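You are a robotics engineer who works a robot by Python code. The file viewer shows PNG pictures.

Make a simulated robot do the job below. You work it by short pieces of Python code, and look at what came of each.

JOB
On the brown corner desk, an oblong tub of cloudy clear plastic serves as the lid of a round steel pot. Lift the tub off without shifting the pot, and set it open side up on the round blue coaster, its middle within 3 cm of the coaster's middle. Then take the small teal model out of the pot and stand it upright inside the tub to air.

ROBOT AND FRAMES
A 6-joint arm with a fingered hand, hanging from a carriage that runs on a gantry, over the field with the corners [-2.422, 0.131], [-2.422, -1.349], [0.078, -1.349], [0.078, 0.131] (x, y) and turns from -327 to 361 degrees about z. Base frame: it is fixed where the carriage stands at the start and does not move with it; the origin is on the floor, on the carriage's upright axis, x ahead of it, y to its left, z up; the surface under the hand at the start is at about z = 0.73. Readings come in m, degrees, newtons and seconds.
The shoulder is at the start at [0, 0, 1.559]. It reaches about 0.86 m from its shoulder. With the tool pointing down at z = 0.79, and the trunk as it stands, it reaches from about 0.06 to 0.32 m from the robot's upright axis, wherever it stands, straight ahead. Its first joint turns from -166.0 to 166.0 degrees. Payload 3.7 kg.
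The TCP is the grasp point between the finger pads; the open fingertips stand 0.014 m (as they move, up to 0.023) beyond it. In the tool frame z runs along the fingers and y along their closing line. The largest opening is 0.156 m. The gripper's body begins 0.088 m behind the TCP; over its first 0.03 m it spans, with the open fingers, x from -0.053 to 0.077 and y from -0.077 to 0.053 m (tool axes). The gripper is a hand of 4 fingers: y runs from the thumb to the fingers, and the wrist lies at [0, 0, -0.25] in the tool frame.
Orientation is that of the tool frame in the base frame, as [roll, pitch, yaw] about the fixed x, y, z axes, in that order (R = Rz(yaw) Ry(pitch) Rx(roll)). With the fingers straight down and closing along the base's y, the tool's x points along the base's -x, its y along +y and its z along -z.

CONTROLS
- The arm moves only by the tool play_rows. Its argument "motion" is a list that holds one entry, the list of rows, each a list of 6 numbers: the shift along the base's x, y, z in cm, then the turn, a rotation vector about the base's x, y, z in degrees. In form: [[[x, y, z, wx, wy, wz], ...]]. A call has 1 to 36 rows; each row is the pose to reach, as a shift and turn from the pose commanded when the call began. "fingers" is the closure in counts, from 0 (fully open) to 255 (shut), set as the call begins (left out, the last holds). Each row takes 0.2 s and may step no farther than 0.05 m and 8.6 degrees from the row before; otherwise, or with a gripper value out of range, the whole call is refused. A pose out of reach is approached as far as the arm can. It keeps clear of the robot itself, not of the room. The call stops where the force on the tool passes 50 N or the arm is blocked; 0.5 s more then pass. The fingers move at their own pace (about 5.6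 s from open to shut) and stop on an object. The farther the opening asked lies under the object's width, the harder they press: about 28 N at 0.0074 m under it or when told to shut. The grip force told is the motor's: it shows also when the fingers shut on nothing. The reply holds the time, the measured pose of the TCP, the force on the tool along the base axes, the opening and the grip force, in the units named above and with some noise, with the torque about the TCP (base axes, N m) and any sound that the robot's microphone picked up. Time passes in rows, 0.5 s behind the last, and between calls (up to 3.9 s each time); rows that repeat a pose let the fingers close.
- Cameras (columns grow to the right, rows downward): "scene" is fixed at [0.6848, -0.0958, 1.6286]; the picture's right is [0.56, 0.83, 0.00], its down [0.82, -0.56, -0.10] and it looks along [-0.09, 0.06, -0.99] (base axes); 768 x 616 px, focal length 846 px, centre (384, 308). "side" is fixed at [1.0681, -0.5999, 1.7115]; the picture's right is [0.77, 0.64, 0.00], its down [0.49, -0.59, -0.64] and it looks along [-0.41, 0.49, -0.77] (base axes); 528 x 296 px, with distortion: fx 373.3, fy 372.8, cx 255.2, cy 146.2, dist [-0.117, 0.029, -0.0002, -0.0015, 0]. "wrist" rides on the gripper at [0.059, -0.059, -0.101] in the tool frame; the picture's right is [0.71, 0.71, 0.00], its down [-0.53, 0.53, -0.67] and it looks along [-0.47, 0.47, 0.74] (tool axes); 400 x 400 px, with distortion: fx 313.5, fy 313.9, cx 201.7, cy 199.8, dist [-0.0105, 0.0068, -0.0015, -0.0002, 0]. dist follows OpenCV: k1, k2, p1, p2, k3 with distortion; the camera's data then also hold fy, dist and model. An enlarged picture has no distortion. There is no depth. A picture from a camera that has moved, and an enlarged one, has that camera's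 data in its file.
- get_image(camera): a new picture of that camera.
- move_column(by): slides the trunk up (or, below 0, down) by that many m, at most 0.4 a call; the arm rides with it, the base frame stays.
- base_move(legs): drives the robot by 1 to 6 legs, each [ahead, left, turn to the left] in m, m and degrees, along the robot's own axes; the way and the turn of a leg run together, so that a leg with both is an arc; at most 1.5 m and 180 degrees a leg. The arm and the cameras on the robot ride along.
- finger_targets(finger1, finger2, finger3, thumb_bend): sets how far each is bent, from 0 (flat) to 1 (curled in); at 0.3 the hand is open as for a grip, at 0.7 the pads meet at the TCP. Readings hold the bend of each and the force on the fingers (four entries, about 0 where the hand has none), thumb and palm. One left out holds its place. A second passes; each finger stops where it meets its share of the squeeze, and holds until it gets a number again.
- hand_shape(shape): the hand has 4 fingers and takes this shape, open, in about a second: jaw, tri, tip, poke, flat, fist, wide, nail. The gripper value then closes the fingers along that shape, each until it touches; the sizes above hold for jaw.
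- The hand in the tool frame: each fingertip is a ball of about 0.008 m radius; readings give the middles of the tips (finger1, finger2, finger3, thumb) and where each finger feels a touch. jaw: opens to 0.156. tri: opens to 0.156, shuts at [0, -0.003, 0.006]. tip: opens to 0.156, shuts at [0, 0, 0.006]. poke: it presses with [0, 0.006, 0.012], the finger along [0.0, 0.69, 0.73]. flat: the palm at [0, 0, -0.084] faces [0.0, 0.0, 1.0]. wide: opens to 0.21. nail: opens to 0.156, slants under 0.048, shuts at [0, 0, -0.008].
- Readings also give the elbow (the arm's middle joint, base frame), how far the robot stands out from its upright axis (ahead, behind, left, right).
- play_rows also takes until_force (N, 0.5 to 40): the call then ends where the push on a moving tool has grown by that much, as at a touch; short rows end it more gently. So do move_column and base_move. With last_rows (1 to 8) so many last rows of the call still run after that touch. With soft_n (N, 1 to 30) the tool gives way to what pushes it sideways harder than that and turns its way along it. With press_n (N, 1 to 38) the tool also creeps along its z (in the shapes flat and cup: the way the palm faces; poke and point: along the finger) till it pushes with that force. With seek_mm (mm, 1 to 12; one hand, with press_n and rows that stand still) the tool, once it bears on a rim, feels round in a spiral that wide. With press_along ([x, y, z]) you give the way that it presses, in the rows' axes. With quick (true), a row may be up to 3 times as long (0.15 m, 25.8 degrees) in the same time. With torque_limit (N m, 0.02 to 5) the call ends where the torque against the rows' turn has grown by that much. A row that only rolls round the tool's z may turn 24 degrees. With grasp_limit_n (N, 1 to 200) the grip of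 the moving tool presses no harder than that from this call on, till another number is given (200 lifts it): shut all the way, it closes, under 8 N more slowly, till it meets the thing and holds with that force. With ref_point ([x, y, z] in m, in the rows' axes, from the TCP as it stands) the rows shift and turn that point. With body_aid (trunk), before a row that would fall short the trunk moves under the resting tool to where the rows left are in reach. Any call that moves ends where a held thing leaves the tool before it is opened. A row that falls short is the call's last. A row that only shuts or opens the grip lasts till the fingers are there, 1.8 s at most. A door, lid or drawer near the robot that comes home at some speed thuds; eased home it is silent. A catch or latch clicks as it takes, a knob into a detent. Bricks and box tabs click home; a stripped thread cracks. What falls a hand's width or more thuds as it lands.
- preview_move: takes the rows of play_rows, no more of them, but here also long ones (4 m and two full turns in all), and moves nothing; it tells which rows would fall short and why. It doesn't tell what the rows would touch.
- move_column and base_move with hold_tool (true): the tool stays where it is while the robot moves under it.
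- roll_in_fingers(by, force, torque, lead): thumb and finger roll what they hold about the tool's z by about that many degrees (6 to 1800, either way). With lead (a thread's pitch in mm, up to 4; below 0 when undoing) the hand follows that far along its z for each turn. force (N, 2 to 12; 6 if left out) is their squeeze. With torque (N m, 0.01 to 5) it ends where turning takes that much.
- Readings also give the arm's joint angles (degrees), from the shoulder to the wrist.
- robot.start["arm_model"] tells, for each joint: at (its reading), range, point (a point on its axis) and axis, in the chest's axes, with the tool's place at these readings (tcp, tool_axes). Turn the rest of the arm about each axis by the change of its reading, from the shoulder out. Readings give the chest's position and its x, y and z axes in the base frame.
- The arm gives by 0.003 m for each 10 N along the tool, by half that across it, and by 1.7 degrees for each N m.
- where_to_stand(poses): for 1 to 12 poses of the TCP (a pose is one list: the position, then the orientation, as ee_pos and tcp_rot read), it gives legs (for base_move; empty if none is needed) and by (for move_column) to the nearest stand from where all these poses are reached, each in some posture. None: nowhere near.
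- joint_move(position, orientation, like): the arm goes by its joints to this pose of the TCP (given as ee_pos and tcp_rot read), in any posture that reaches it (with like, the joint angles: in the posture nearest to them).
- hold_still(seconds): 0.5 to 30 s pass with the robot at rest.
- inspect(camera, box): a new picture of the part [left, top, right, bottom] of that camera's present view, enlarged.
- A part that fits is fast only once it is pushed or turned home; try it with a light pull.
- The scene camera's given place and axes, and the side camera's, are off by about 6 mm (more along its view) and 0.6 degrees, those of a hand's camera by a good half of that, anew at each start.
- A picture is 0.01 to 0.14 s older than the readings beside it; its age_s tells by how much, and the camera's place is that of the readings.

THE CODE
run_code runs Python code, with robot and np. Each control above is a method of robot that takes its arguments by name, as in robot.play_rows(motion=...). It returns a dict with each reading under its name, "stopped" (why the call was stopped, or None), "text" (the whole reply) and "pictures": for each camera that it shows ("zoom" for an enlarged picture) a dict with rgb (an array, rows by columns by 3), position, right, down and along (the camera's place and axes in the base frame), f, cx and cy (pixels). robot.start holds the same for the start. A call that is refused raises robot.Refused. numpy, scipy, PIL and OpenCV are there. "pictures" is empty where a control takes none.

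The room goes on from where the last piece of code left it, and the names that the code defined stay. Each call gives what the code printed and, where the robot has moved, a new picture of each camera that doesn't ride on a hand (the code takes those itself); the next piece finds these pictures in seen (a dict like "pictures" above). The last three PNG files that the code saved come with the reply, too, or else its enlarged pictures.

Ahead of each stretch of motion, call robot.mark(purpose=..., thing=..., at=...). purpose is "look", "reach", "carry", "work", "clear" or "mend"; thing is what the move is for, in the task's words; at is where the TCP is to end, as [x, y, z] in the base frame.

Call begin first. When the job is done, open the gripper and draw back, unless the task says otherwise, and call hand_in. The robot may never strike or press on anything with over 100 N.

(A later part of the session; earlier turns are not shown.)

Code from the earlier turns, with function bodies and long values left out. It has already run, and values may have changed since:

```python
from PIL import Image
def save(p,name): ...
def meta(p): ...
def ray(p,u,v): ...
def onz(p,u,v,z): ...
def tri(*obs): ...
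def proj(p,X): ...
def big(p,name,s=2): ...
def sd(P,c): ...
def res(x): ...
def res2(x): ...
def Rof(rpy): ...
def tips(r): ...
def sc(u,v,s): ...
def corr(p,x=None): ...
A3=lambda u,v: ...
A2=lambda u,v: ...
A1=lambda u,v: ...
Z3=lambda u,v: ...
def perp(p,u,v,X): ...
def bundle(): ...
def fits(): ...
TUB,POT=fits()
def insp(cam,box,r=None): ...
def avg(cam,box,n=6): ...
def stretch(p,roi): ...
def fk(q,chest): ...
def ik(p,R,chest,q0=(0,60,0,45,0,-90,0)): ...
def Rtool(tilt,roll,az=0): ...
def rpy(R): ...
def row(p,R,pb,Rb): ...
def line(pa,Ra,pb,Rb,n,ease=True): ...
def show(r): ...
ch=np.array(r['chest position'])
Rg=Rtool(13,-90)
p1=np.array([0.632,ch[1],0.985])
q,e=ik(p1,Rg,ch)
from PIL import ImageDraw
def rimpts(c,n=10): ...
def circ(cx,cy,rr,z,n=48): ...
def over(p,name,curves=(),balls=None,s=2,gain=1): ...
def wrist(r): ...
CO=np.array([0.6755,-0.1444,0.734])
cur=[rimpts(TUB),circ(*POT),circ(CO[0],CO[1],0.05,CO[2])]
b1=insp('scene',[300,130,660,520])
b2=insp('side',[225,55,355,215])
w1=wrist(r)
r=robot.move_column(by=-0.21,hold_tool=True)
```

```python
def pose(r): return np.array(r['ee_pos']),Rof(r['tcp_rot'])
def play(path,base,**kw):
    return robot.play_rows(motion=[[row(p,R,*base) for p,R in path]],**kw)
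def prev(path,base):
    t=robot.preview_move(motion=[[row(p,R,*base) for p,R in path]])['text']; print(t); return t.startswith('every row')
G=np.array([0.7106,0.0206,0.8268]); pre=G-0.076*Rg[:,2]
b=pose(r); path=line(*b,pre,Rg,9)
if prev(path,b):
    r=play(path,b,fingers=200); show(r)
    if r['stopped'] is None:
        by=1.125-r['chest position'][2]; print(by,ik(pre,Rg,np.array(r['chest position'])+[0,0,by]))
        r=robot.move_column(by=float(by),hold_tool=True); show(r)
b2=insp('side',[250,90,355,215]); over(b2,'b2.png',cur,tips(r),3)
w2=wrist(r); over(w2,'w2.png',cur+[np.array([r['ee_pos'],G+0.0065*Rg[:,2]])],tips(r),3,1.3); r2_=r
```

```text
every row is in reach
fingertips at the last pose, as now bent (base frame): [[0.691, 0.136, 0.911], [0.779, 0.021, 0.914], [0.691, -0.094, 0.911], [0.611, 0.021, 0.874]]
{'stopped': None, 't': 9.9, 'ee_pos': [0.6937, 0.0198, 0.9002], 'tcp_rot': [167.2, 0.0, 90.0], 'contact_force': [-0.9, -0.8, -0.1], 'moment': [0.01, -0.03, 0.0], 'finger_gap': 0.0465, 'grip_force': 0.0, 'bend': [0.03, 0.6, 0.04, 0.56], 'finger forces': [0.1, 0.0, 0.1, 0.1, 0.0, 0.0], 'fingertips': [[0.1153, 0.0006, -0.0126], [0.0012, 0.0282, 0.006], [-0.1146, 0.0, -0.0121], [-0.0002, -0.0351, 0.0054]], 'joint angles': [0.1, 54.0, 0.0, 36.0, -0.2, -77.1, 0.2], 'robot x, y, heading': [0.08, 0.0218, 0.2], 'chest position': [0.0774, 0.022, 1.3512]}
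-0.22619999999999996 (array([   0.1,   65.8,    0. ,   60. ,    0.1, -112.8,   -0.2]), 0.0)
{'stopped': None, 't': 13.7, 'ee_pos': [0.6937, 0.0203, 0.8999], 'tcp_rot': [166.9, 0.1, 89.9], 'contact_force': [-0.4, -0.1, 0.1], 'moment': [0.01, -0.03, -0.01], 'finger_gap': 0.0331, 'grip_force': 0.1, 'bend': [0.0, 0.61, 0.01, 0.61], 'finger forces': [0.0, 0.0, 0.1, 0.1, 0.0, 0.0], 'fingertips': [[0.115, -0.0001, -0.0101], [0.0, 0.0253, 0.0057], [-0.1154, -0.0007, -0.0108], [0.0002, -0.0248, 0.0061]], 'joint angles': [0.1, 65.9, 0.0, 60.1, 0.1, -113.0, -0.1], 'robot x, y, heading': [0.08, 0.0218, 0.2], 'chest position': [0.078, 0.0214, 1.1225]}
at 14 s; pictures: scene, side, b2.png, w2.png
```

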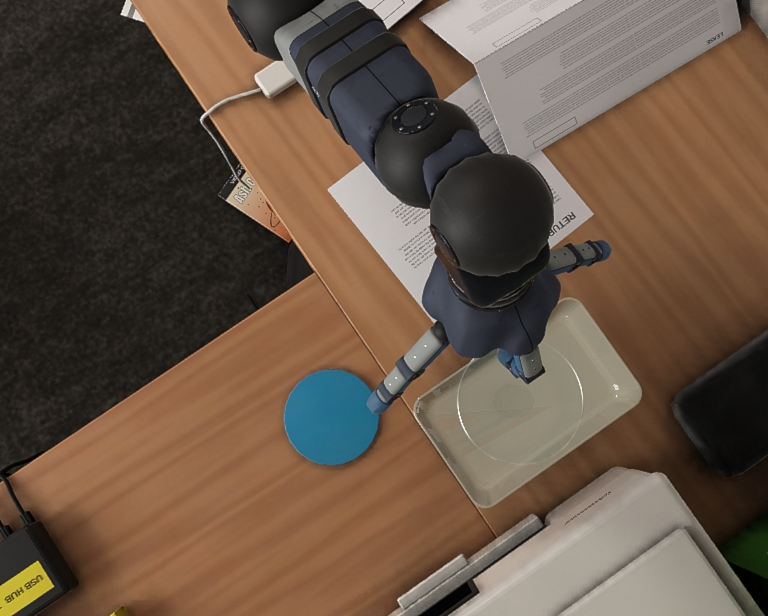

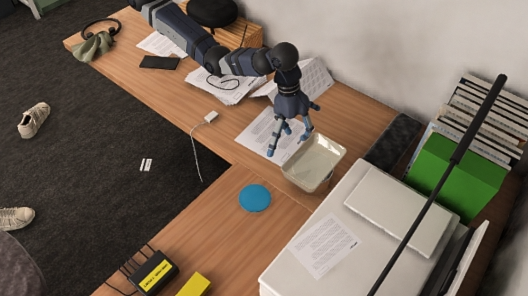

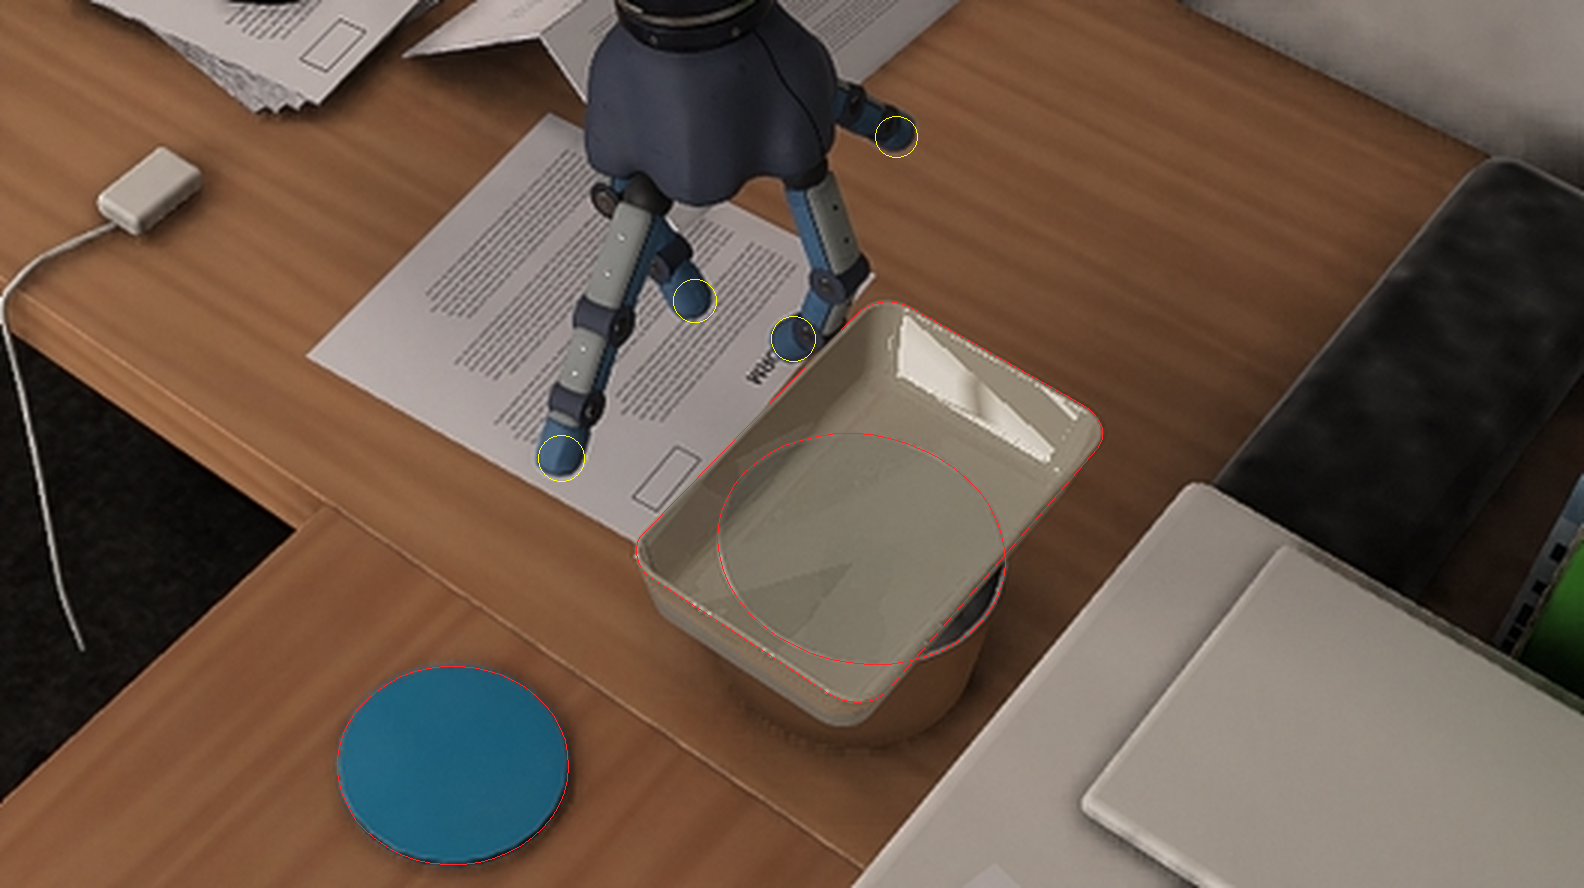

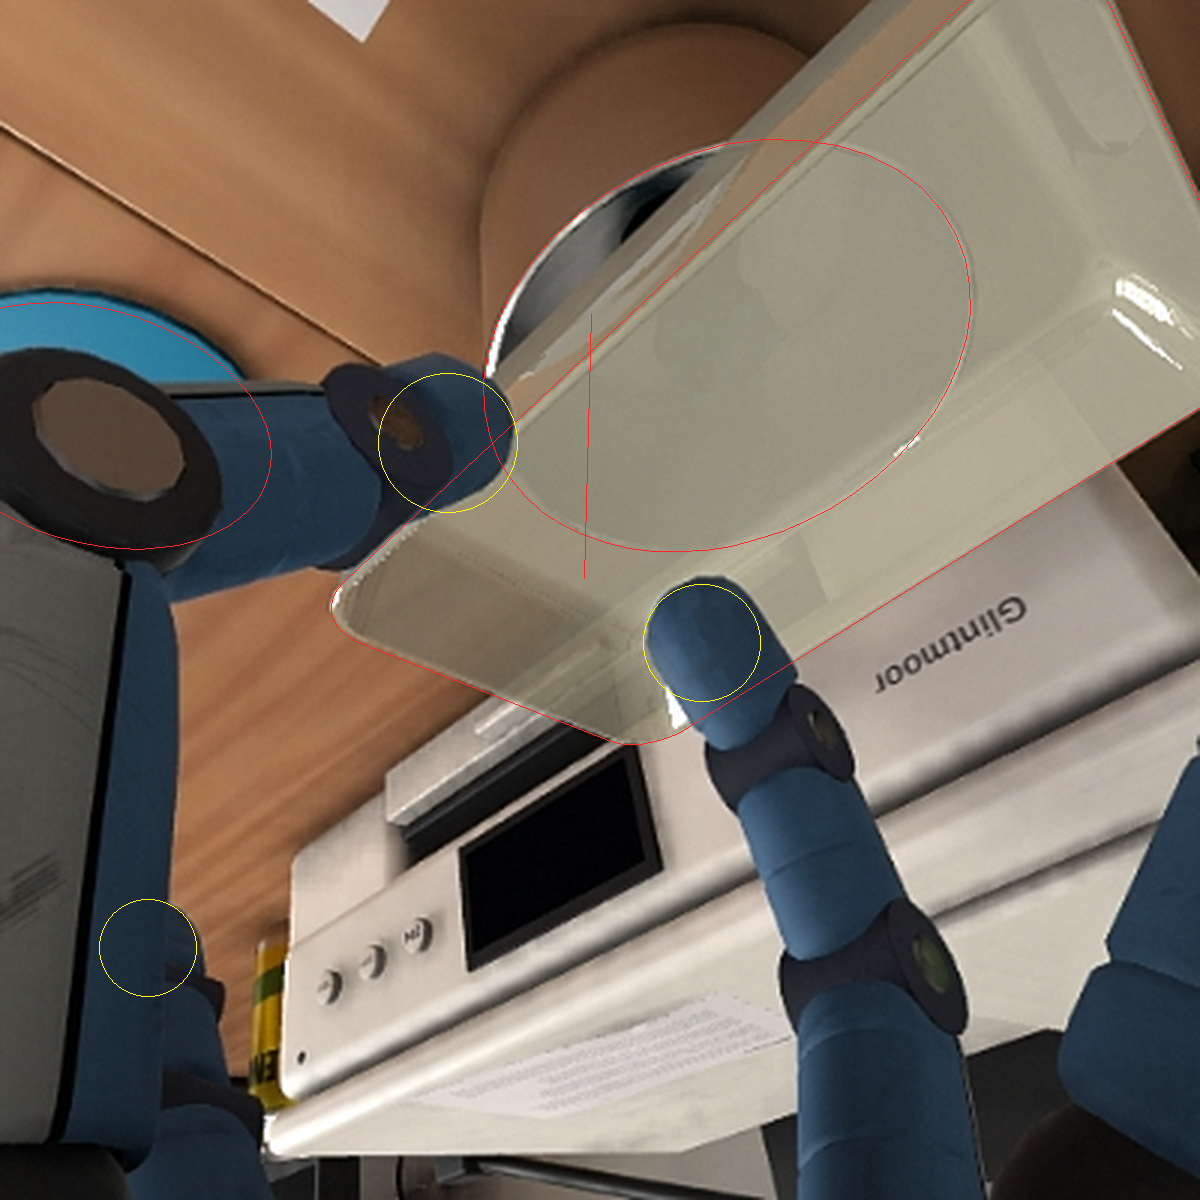

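```python
f1=insp('side',[262,95,322,160]); f2=insp('scene',[440,300,580,410])
b=pose(r); path=line(*b,G,Rg,7)
r=play(path,b); show(r); print(tips(r))
if r['stopped'] is None and max(r['finger forces'])<1:
    r=robot.play_rows(motion=[[[0]*6]*3],fingers=255); show(r); print(r['text'])
b2=insp('side',[250,110,355,215]); over(b2,'b2.png',cur,tips(r),3)
w3=wrist(r); over(w3,'w2.png',cur,tips(r),3,1.3); r3_=r
```

```text
{'stopped': None, 't': 15.4, 'ee_pos': [0.7109, 0.0192, 0.8253], 'tcp_rot': [167.0, 0.1, 89.9], 'contact_force': [-0.2, -0.3, 0.9], 'moment': [0.0, -0.01, 0.04], 'finger_gap': 0.0331, 'grip_force': 0.1, 'bend': [0.0, 0.61, 0.01, 0.61], 'finger forces': [0.0, 0.0, 0.0, 0.1, 0.0, 0.1], 'fingertips': [[0.115, -0.0001, -0.0101], [0.0, 0.0253, 0.0057], [-0.1154, -0.0007, -0.0108], [0.0002, -0.0248, 0.0061]], 'joint angles': [0.1, 62.9, 0.0, 50.0, 0.3, -99.8, -0.3], 'robot x, y, heading': [0.08, 0.0218, 0.2], 'chest position': [0.0778, 0.0214, 1.1225]}
[[ 0.7087313   0.13422092  0.83491791]
 [ 0.73683374  0.01915498  0.82543735]
 [ 0.7075871  -0.09617613  0.83586713]
 [ 0.68810817  0.01941967  0.81377722]]
{'stopped': None, 't': 17.5, 'ee_pos': [0.7109, 0.0193, 0.8252], 'tcp_rot': [166.9, 0.1, 89.9], 'contact_force': [-0.3, 0.6, -0.2], 'moment': [-0.01, 0.02, 0.01], 'finger_gap': 0.0, 'grip_force': 28.6, 'bend': [0.08, 0.71, 0.09, 0.7], 'finger forces': [3.5, 25.1, 3.6, 0.1, 25.3, 0.0], 'fingertips': [[0.1098, -0.0005, -0.0072], [0.0003, 0.0045, 0.0059], [-0.1089, 0.0002, -0.0059], [0.0001, -0.0076, 0.0046]], 'joint angles': [0.1, 62.8, 0.0, 50.1, 0.3, -99.9, -0.3], 'robot x, y, heading': [0.08, 0.0218, 0.2], 'chest position': [0.0778, 0.0214, 1.1225]}
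t: 17.5
ee_pos: [0.7109, 0.0193, 0.8252]
tcp_rot: [166.9, 0.1, 89.9]
contact_force: [-0.3, 0.6, -0.2]
mean force: [-0.04, 0.08, 0.12]
moment: [-0.01, 0.02, 0.01]
finger_gap: 0.0
grip_force: 28.6
shape: tip
bend: [0.08, 0.71, 0.09, 0.7]
finger forces: [3.5, 25.1, 3.6, 0.1, 25.3, 0.0]
fingertips: [[0.1098, -0.0005, -0.0072], [0.0003, 0.0045, 0.0059], [-0.1089, 0.0002, -0.0059], [0.0001, -0.0076, 0.0046]]
touch: [[0.0959, -0.0007, -0.0152], [0.0007, 0.0002, 0.0052], [-0.0941, -0.0015, -0.0168], [0.0006, -0.0019, 0.0047]]
joint angles: [0.1, 62.8, 0.0, 50.1, 0.3, -99.9, -0.3]
elbow: [0.3967, 0.0206, 0.9996]
joints allow a turn about the tool's z of: [170.0, -170.0]
trunk travel left (down, up): [-0.189, 0.49]
robot x, y, heading: [0.08, 0.0218, 0.2]
stands out: [0.673, 0.094, 0.12, 0.122]
chest position: [0.0778, 0.0214, 1.1225]
chest axes: [[1.0, 0.0009, 0.0], [-0.0009, 1.0, 0.0], [0.0, 0.0, 1.0]]
at 17 s; pictures: scene, side, b2.png, w2.png
```

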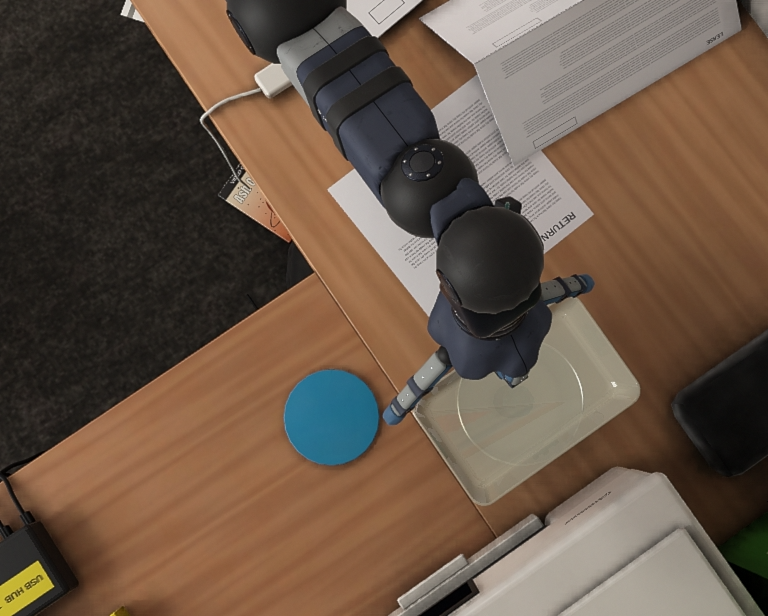

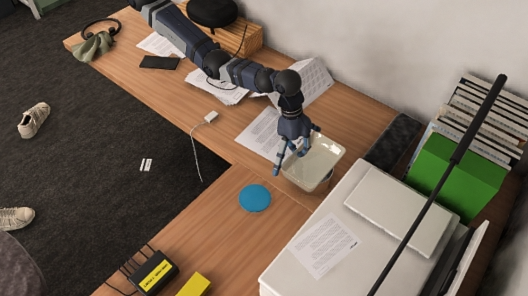

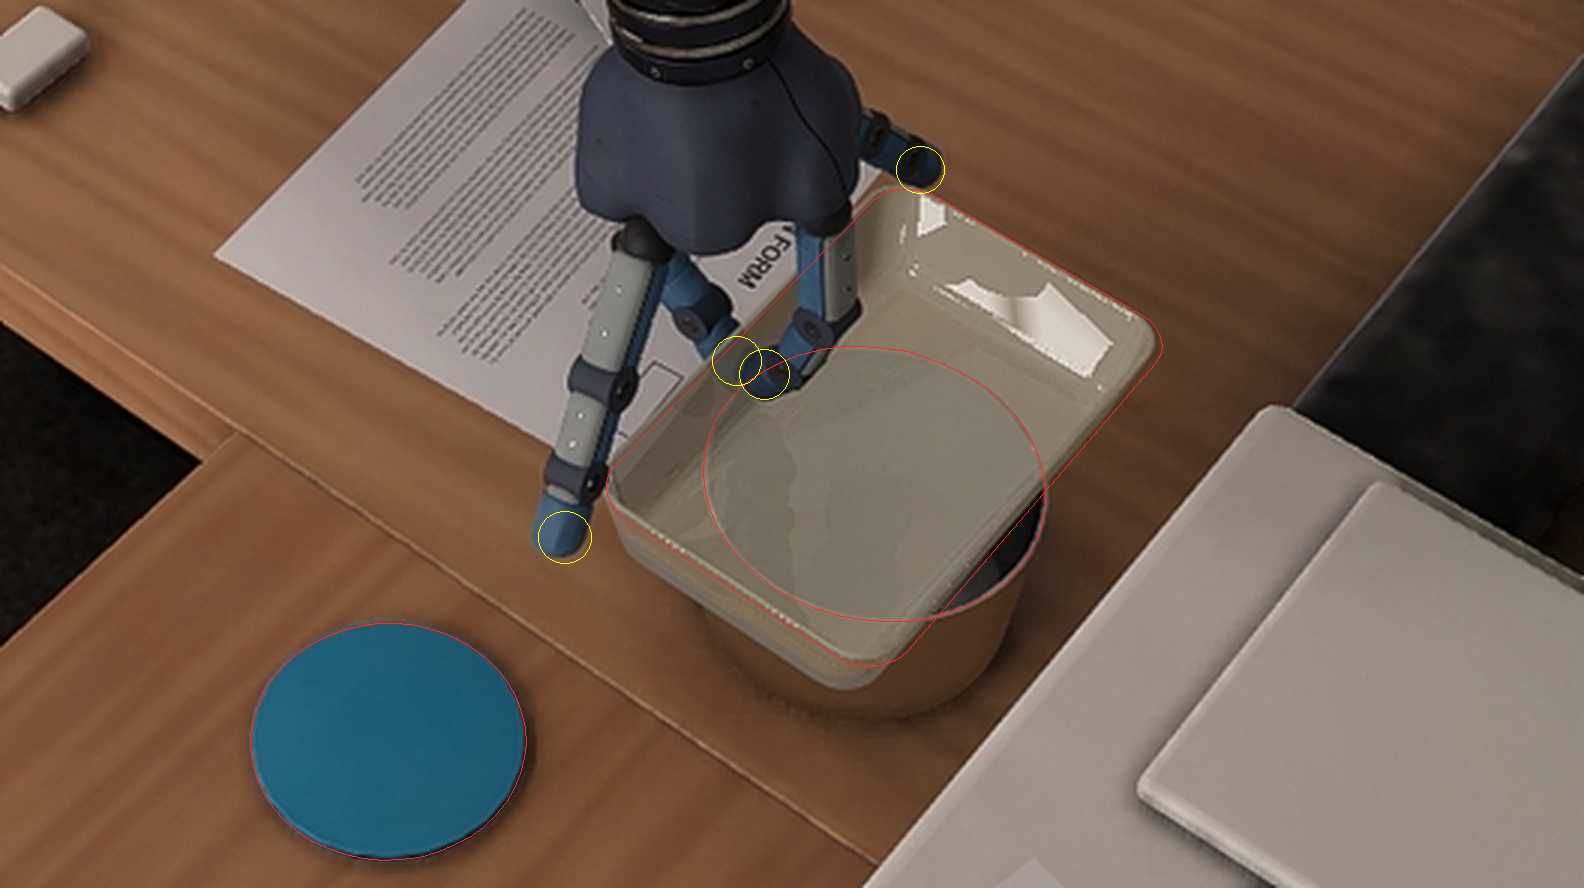

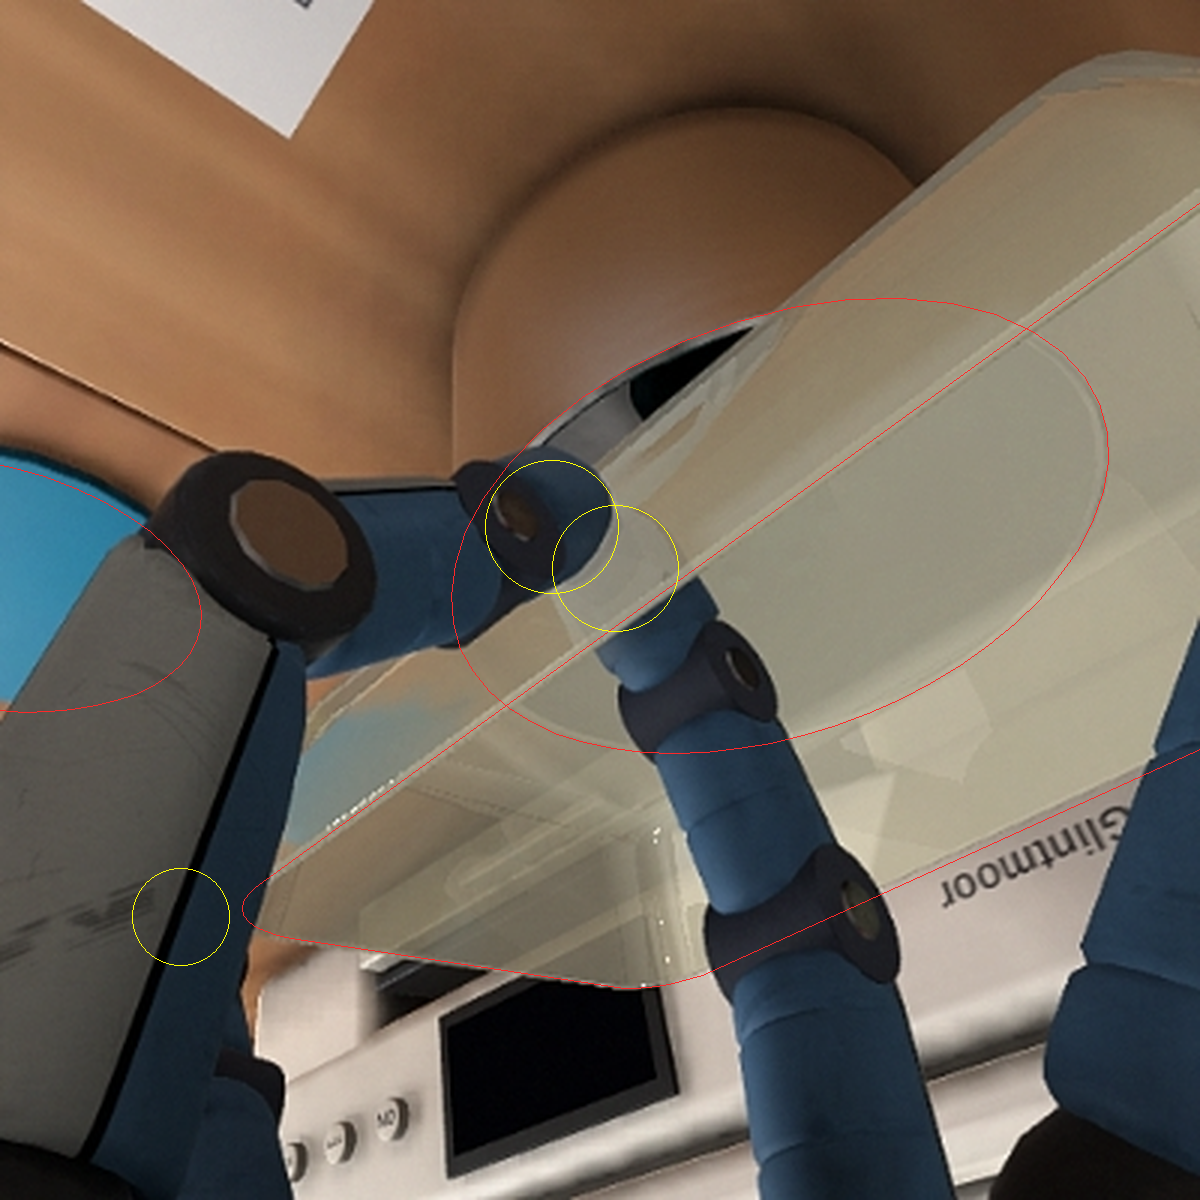

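```python
robot.mark(purpose='carry',thing='oblong tub of cloudy clear plastic',at=[0.622,-0.130,0.760])
b=pose(r); Pg,Rgr=b
path=line(*b,b[0]+[0,0,0.028],b[1],5)
r=play(path,b); show(r)
T2=TUB.copy(); T2[0]-=0.002; T2[6]+=r['ee_pos'][2]-Pg[2]
cur2=[rimpts(T2)]+cur[1:]
b2=insp('side',[250,110,355,215]); over(b2,'b2.png',cur2,None,3)
b1=insp('scene',[380,260,680,530]); over(b1,'b1.png',cur2,None,2)
w4=wrist(r); over(w4,'w2.png',cur2,None,3,1.3); r4_=r
```

```text
{'stopped': None, 't': 18.9, 'ee_pos': [0.7106, 0.0195, 0.8545], 'tcp_rot': [167.0, 0.1, 89.9], 'contact_force': [0.4, -0.5, -0.7], 'moment': [0.0, -0.02, 0.02], 'finger_gap': 0.0, 'grip_force': 28.3, 'bend': [0.1, 0.71, 0.11, 0.7], 'finger forces': [4.0, 25.3, 4.1, 0.1, 25.9, 0.0], 'fingertips': [[0.1091, 0.0001, -0.0067], [0.0003, 0.0045, 0.0059], [-0.1086, -0.0002, -0.0047], [0.0001, -0.0076, 0.0046]], 'joint angles': [0.1, 65.3, 0.0, 50.7, 0.1, -103.0, -0.2], 'robot x, y, heading': [0.08, 0.0218, 0.2], 'chest position': [0.0779, 0.0213, 1.1225]}
at 19 s; pictures: scene, side, b2.png, b1.png, w2.png
```

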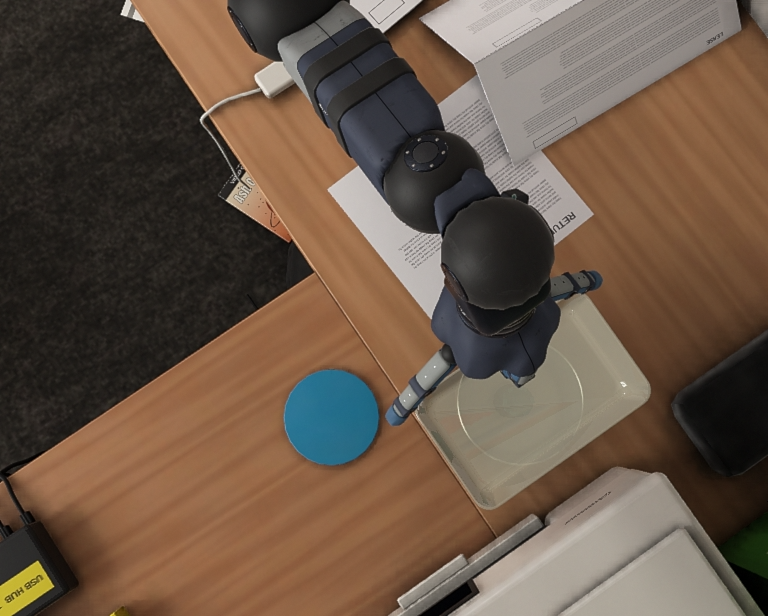

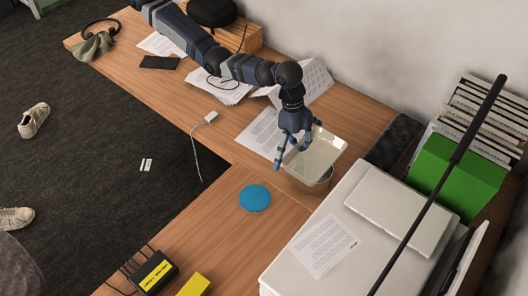

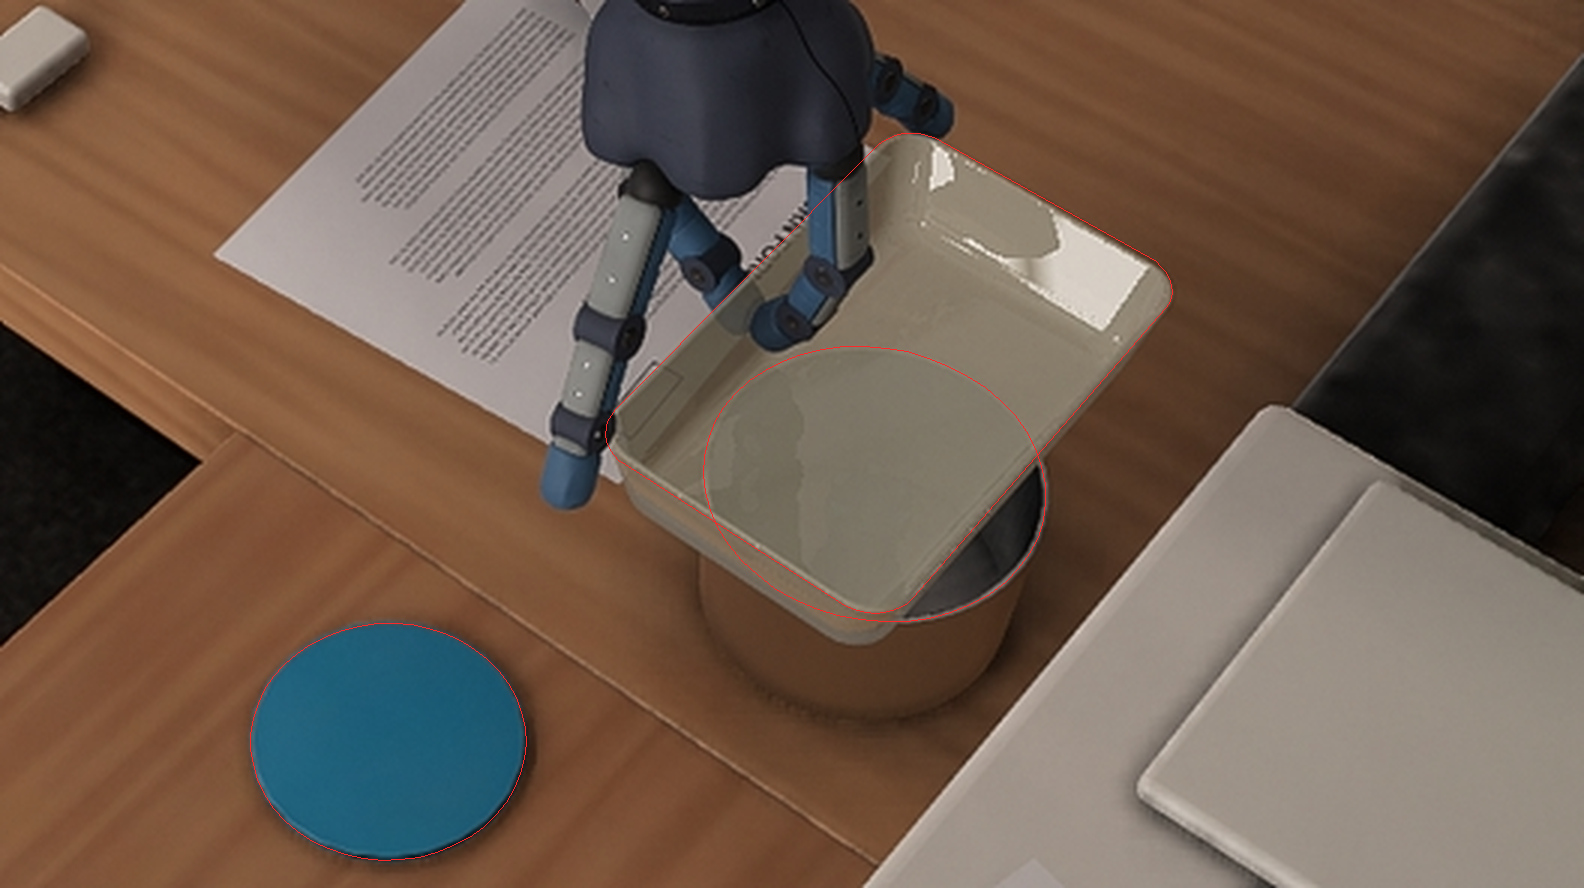

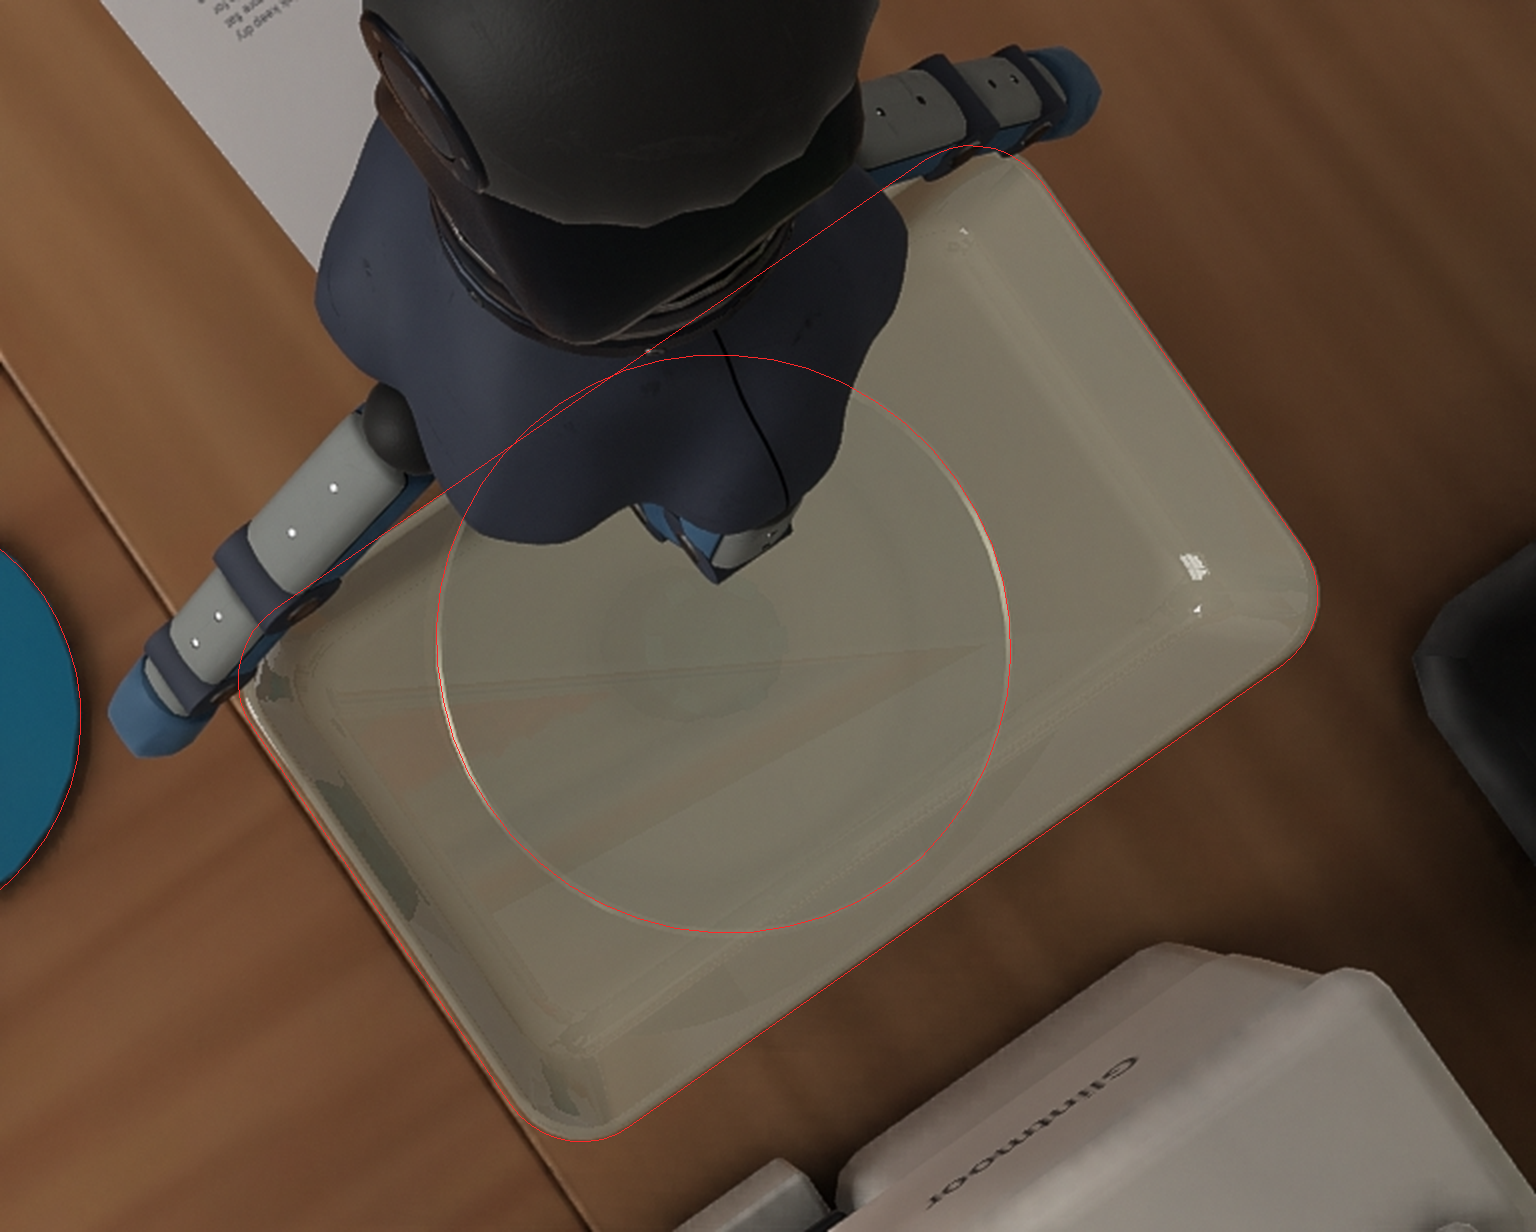

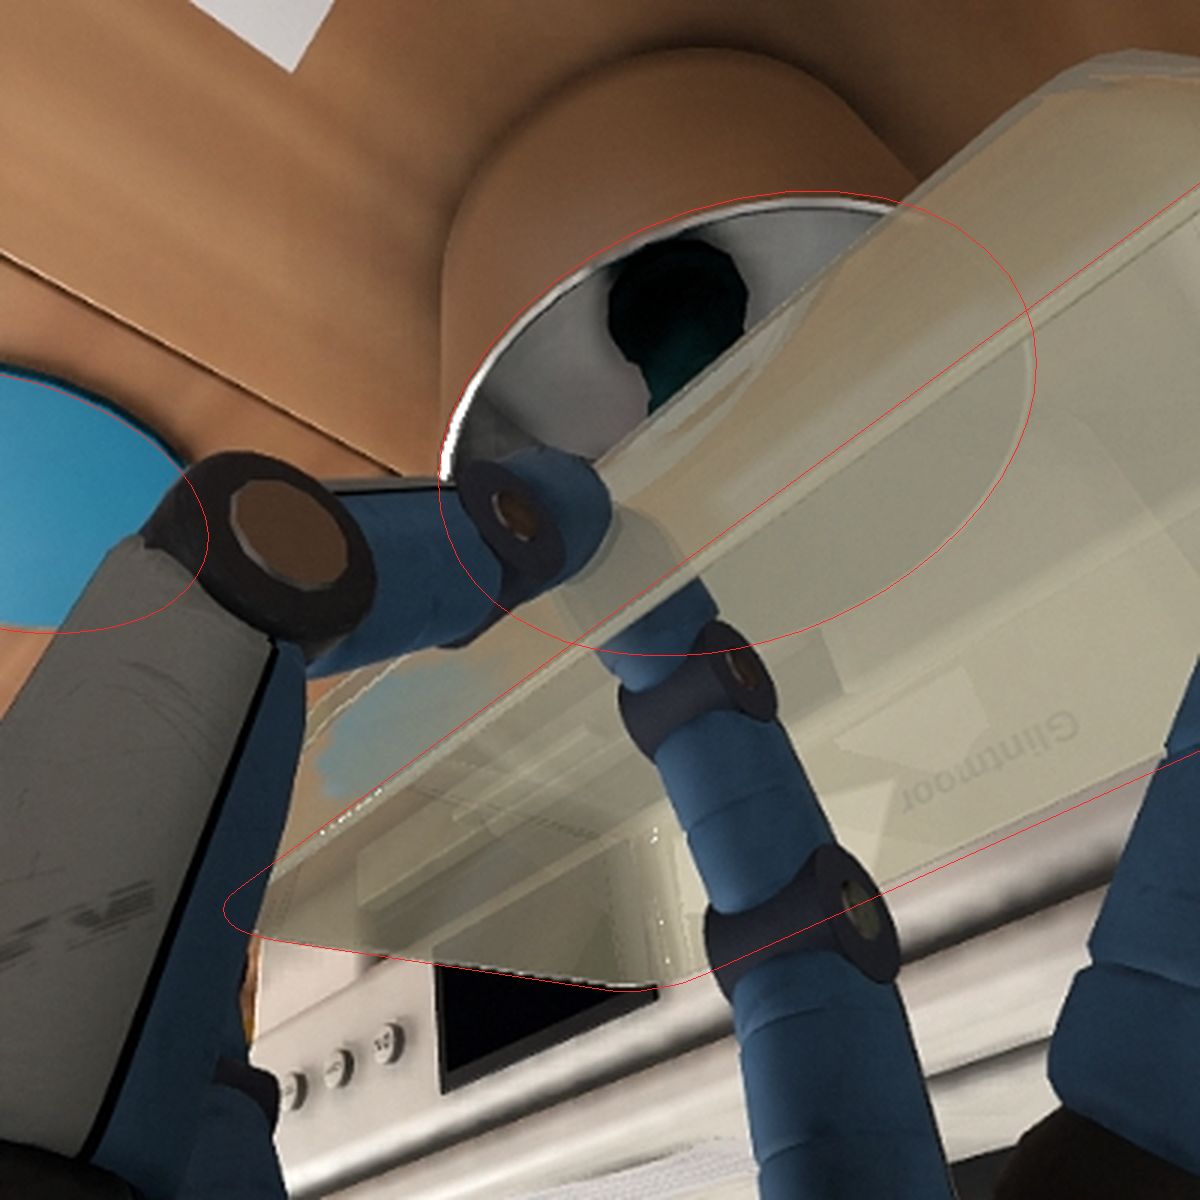

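```python
ch=np.array(r['chest position']); b=pose(r)
def ss(s,a,bb):
    t=np.clip((s-a)/(bb-a),0,1); return 3*t*t-2*t**3
def pol(p): d=np.array(p)[:2]-ch[:2]; return np.hypot(*d),np.degrees(np.arctan2(d[1],d[0]))
def xyz(rr,az,z): return np.array([ch[0]+rr*np.cos(np.radians(az)),ch[1]+rr*np.sin(np.radians(az)),z])
off=b[1].T@(np.array([T2[0],T2[1],b[0][2]-0.0265])-b[0])
rim_t=(rimpts(T2)-b[0])@b[1]; rim_t=np.concatenate([np.linspace(rim_t[i],rim_t[i+1],12) for i in range(len(rim_t)-1)])
rc,azc=pol(CO); Rs=Rtool(13.5,-90,azc); Pset=CO-Rs@off; print(Pset,azc)
ra,aza=pol(b[0]); rb,azb=pol(Pset); zb=Pset[2]+0.012
N=16; path=[]; ok=True
for i in range(1,N+1):
    s=i/N; az=aza+(azb-aza)*ss(s,0,0.68)
    p=xyz(ra+(rb-ra)*ss(s,0.15,1),az,b[0][2]+(zb-b[0][2])*ss(s,0.42,1)); R=Rtool(13+0.5*s,-90,azc*ss(s,0,0.68)); path.append((p,R))
    W=p+rim_t@R.T; dxy=np.linalg.norm(W[:,:2]-POT[:2],axis=1).min()-0.063; dz=p[2]-0.029-0.80
    q,e=ik(p,R,ch); print(i,np.round(p,3),round(dxy,3),round(dz,3),q,e); ok&=max(dxy,dz)>0.012 and e<0.5
if ok and prev(path,b):
    r=play(path,b); show(r)
    T3=TUB.copy(); T3[:2]=CO[:2]; T3[2]=np.radians(azc); T3[6]=r['ee_pos'][2]+0.0134
    cur2=[rimpts(T3)]+cur[1:]
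    b2=insp('side',[215,135,345,235]); over(b2,'b2.png',cur2,None,3)
    b1=insp('scene',[190,270,600,530]); over(b1,'b1.png',cur2,None,2)
    w5=wrist(r); over(w5,'w2.png',cur2,None,3,1.3)
```

```text
[ 0.62219302 -0.13093003  0.76001915] -15.497404982497878
1 [0.711 0.015 0.854] -0.004 0.025 [   0.5   65.2    0.    51.2    0.2 -103.3   -0.3] 0.0
2 [0.71  0.004 0.854] -0.004 0.025 [   1.5   65.1    0.    51.3    0.2 -103.4   -0.3] 0.0
3 [ 0.709 -0.012  0.854] -0.004 0.025 [   3.    65.     0.    51.6    0.2 -103.5   -0.3] 0.0
4 [ 0.706 -0.032  0.854] -0.024 0.025 [   4.9   64.4    0.    52.9    0.1 -104.2   -0.3] 0.0
5 [ 0.7   -0.055  0.854] -0.049 0.025 [   7.    63.4    0.    55.1    0.1 -105.4   -0.3] 0.0
6 [ 0.691 -0.077  0.854] -0.052 0.025 [   9.1   62.2    0.    57.9    0.1 -106.9   -0.2] 0.0
7 [ 0.681 -0.097  0.854] -0.028 0.025 [  11.1   60.8    0.    61.     0.1 -108.6   -0.2] 0.0
8 [ 0.67  -0.115  0.85 ] -0.006 0.021 [  13.    59.     0.    64.2    0.1 -110.    -0.2] 0.0
9 [ 0.659 -0.128  0.842] 0.011 0.013 [  14.4   56.8    0.    67.2    0.1 -110.8   -0.2] 0.0
10 [ 0.65  -0.136  0.831] 0.022 0.002 [  15.3   54.4    0.    70.     0.1 -111.1   -0.2] 0.0
11 [ 0.642 -0.136  0.818] 0.025 -0.011 [  15.6   51.9    0.    72.3    0.1 -111.    -0.2] 0.0
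12 [ 0.636 -0.135  0.805] 0.025 -0.024 [  15.6   49.6    0.    74.2    0.1 -110.5   -0.2] 0.0
13 [ 0.63  -0.133  0.792] 0.025 -0.037 [  15.6   47.6    0.    75.7    0.1 -109.9   -0.2] 0.0
14 [ 0.626 -0.132  0.782] 0.025 -0.047 [  15.6   45.9    0.    76.7    0.1 -109.2   -0.2] 0.0
15 [ 0.623 -0.131  0.775] 0.025 -0.054 [  15.6   44.9    0.    77.2    0.1 -108.6   -0.2] 0.0
16 [ 0.622 -0.131  0.772] 0.025 -0.057 [  15.6   44.5    0.    77.4    0.1 -108.4   -0.2] 0.0
every row is in reach
fingertips at the last pose, as now bent (base frame): [[0.649, -0.024, 0.779], [0.628, -0.131, 0.767], [0.592, -0.233, 0.776], [0.616, -0.128, 0.765]]
{'stopped': None, 't': 22.4, 'ee_pos': [0.622, -0.1297, 0.7702], 'tcp_rot': [166.6, -0.1, 74.8], 'contact_force': [0.6, -0.1, -0.2], 'moment': [-0.01, -0.01, 0.01], 'finger_gap': 0.0, 'grip_force': 28.1, 'bend': [0.1, 0.71, 0.11, 0.7], 'finger forces': [4.1, 25.3, 4.1, 0.0, 25.7, 0.0], 'fingertips': [[0.1091, 0.0001, -0.0067], [0.0003, 0.0045, 0.0059], [-0.1086, -0.0002, -0.0047], [0.0001, -0.0076, 0.0046]], 'joint angles': [15.5, 44.5, 0.0, 77.2, 0.6, -108.2, -0.7], 'robot x, y, heading': [0.08, 0.0218, 0.2], 'chest position': [0.0778, 0.0213, 1.1225]}
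at 22 s; pictures: scene, side, b2.png, b1.png, w2.png
```

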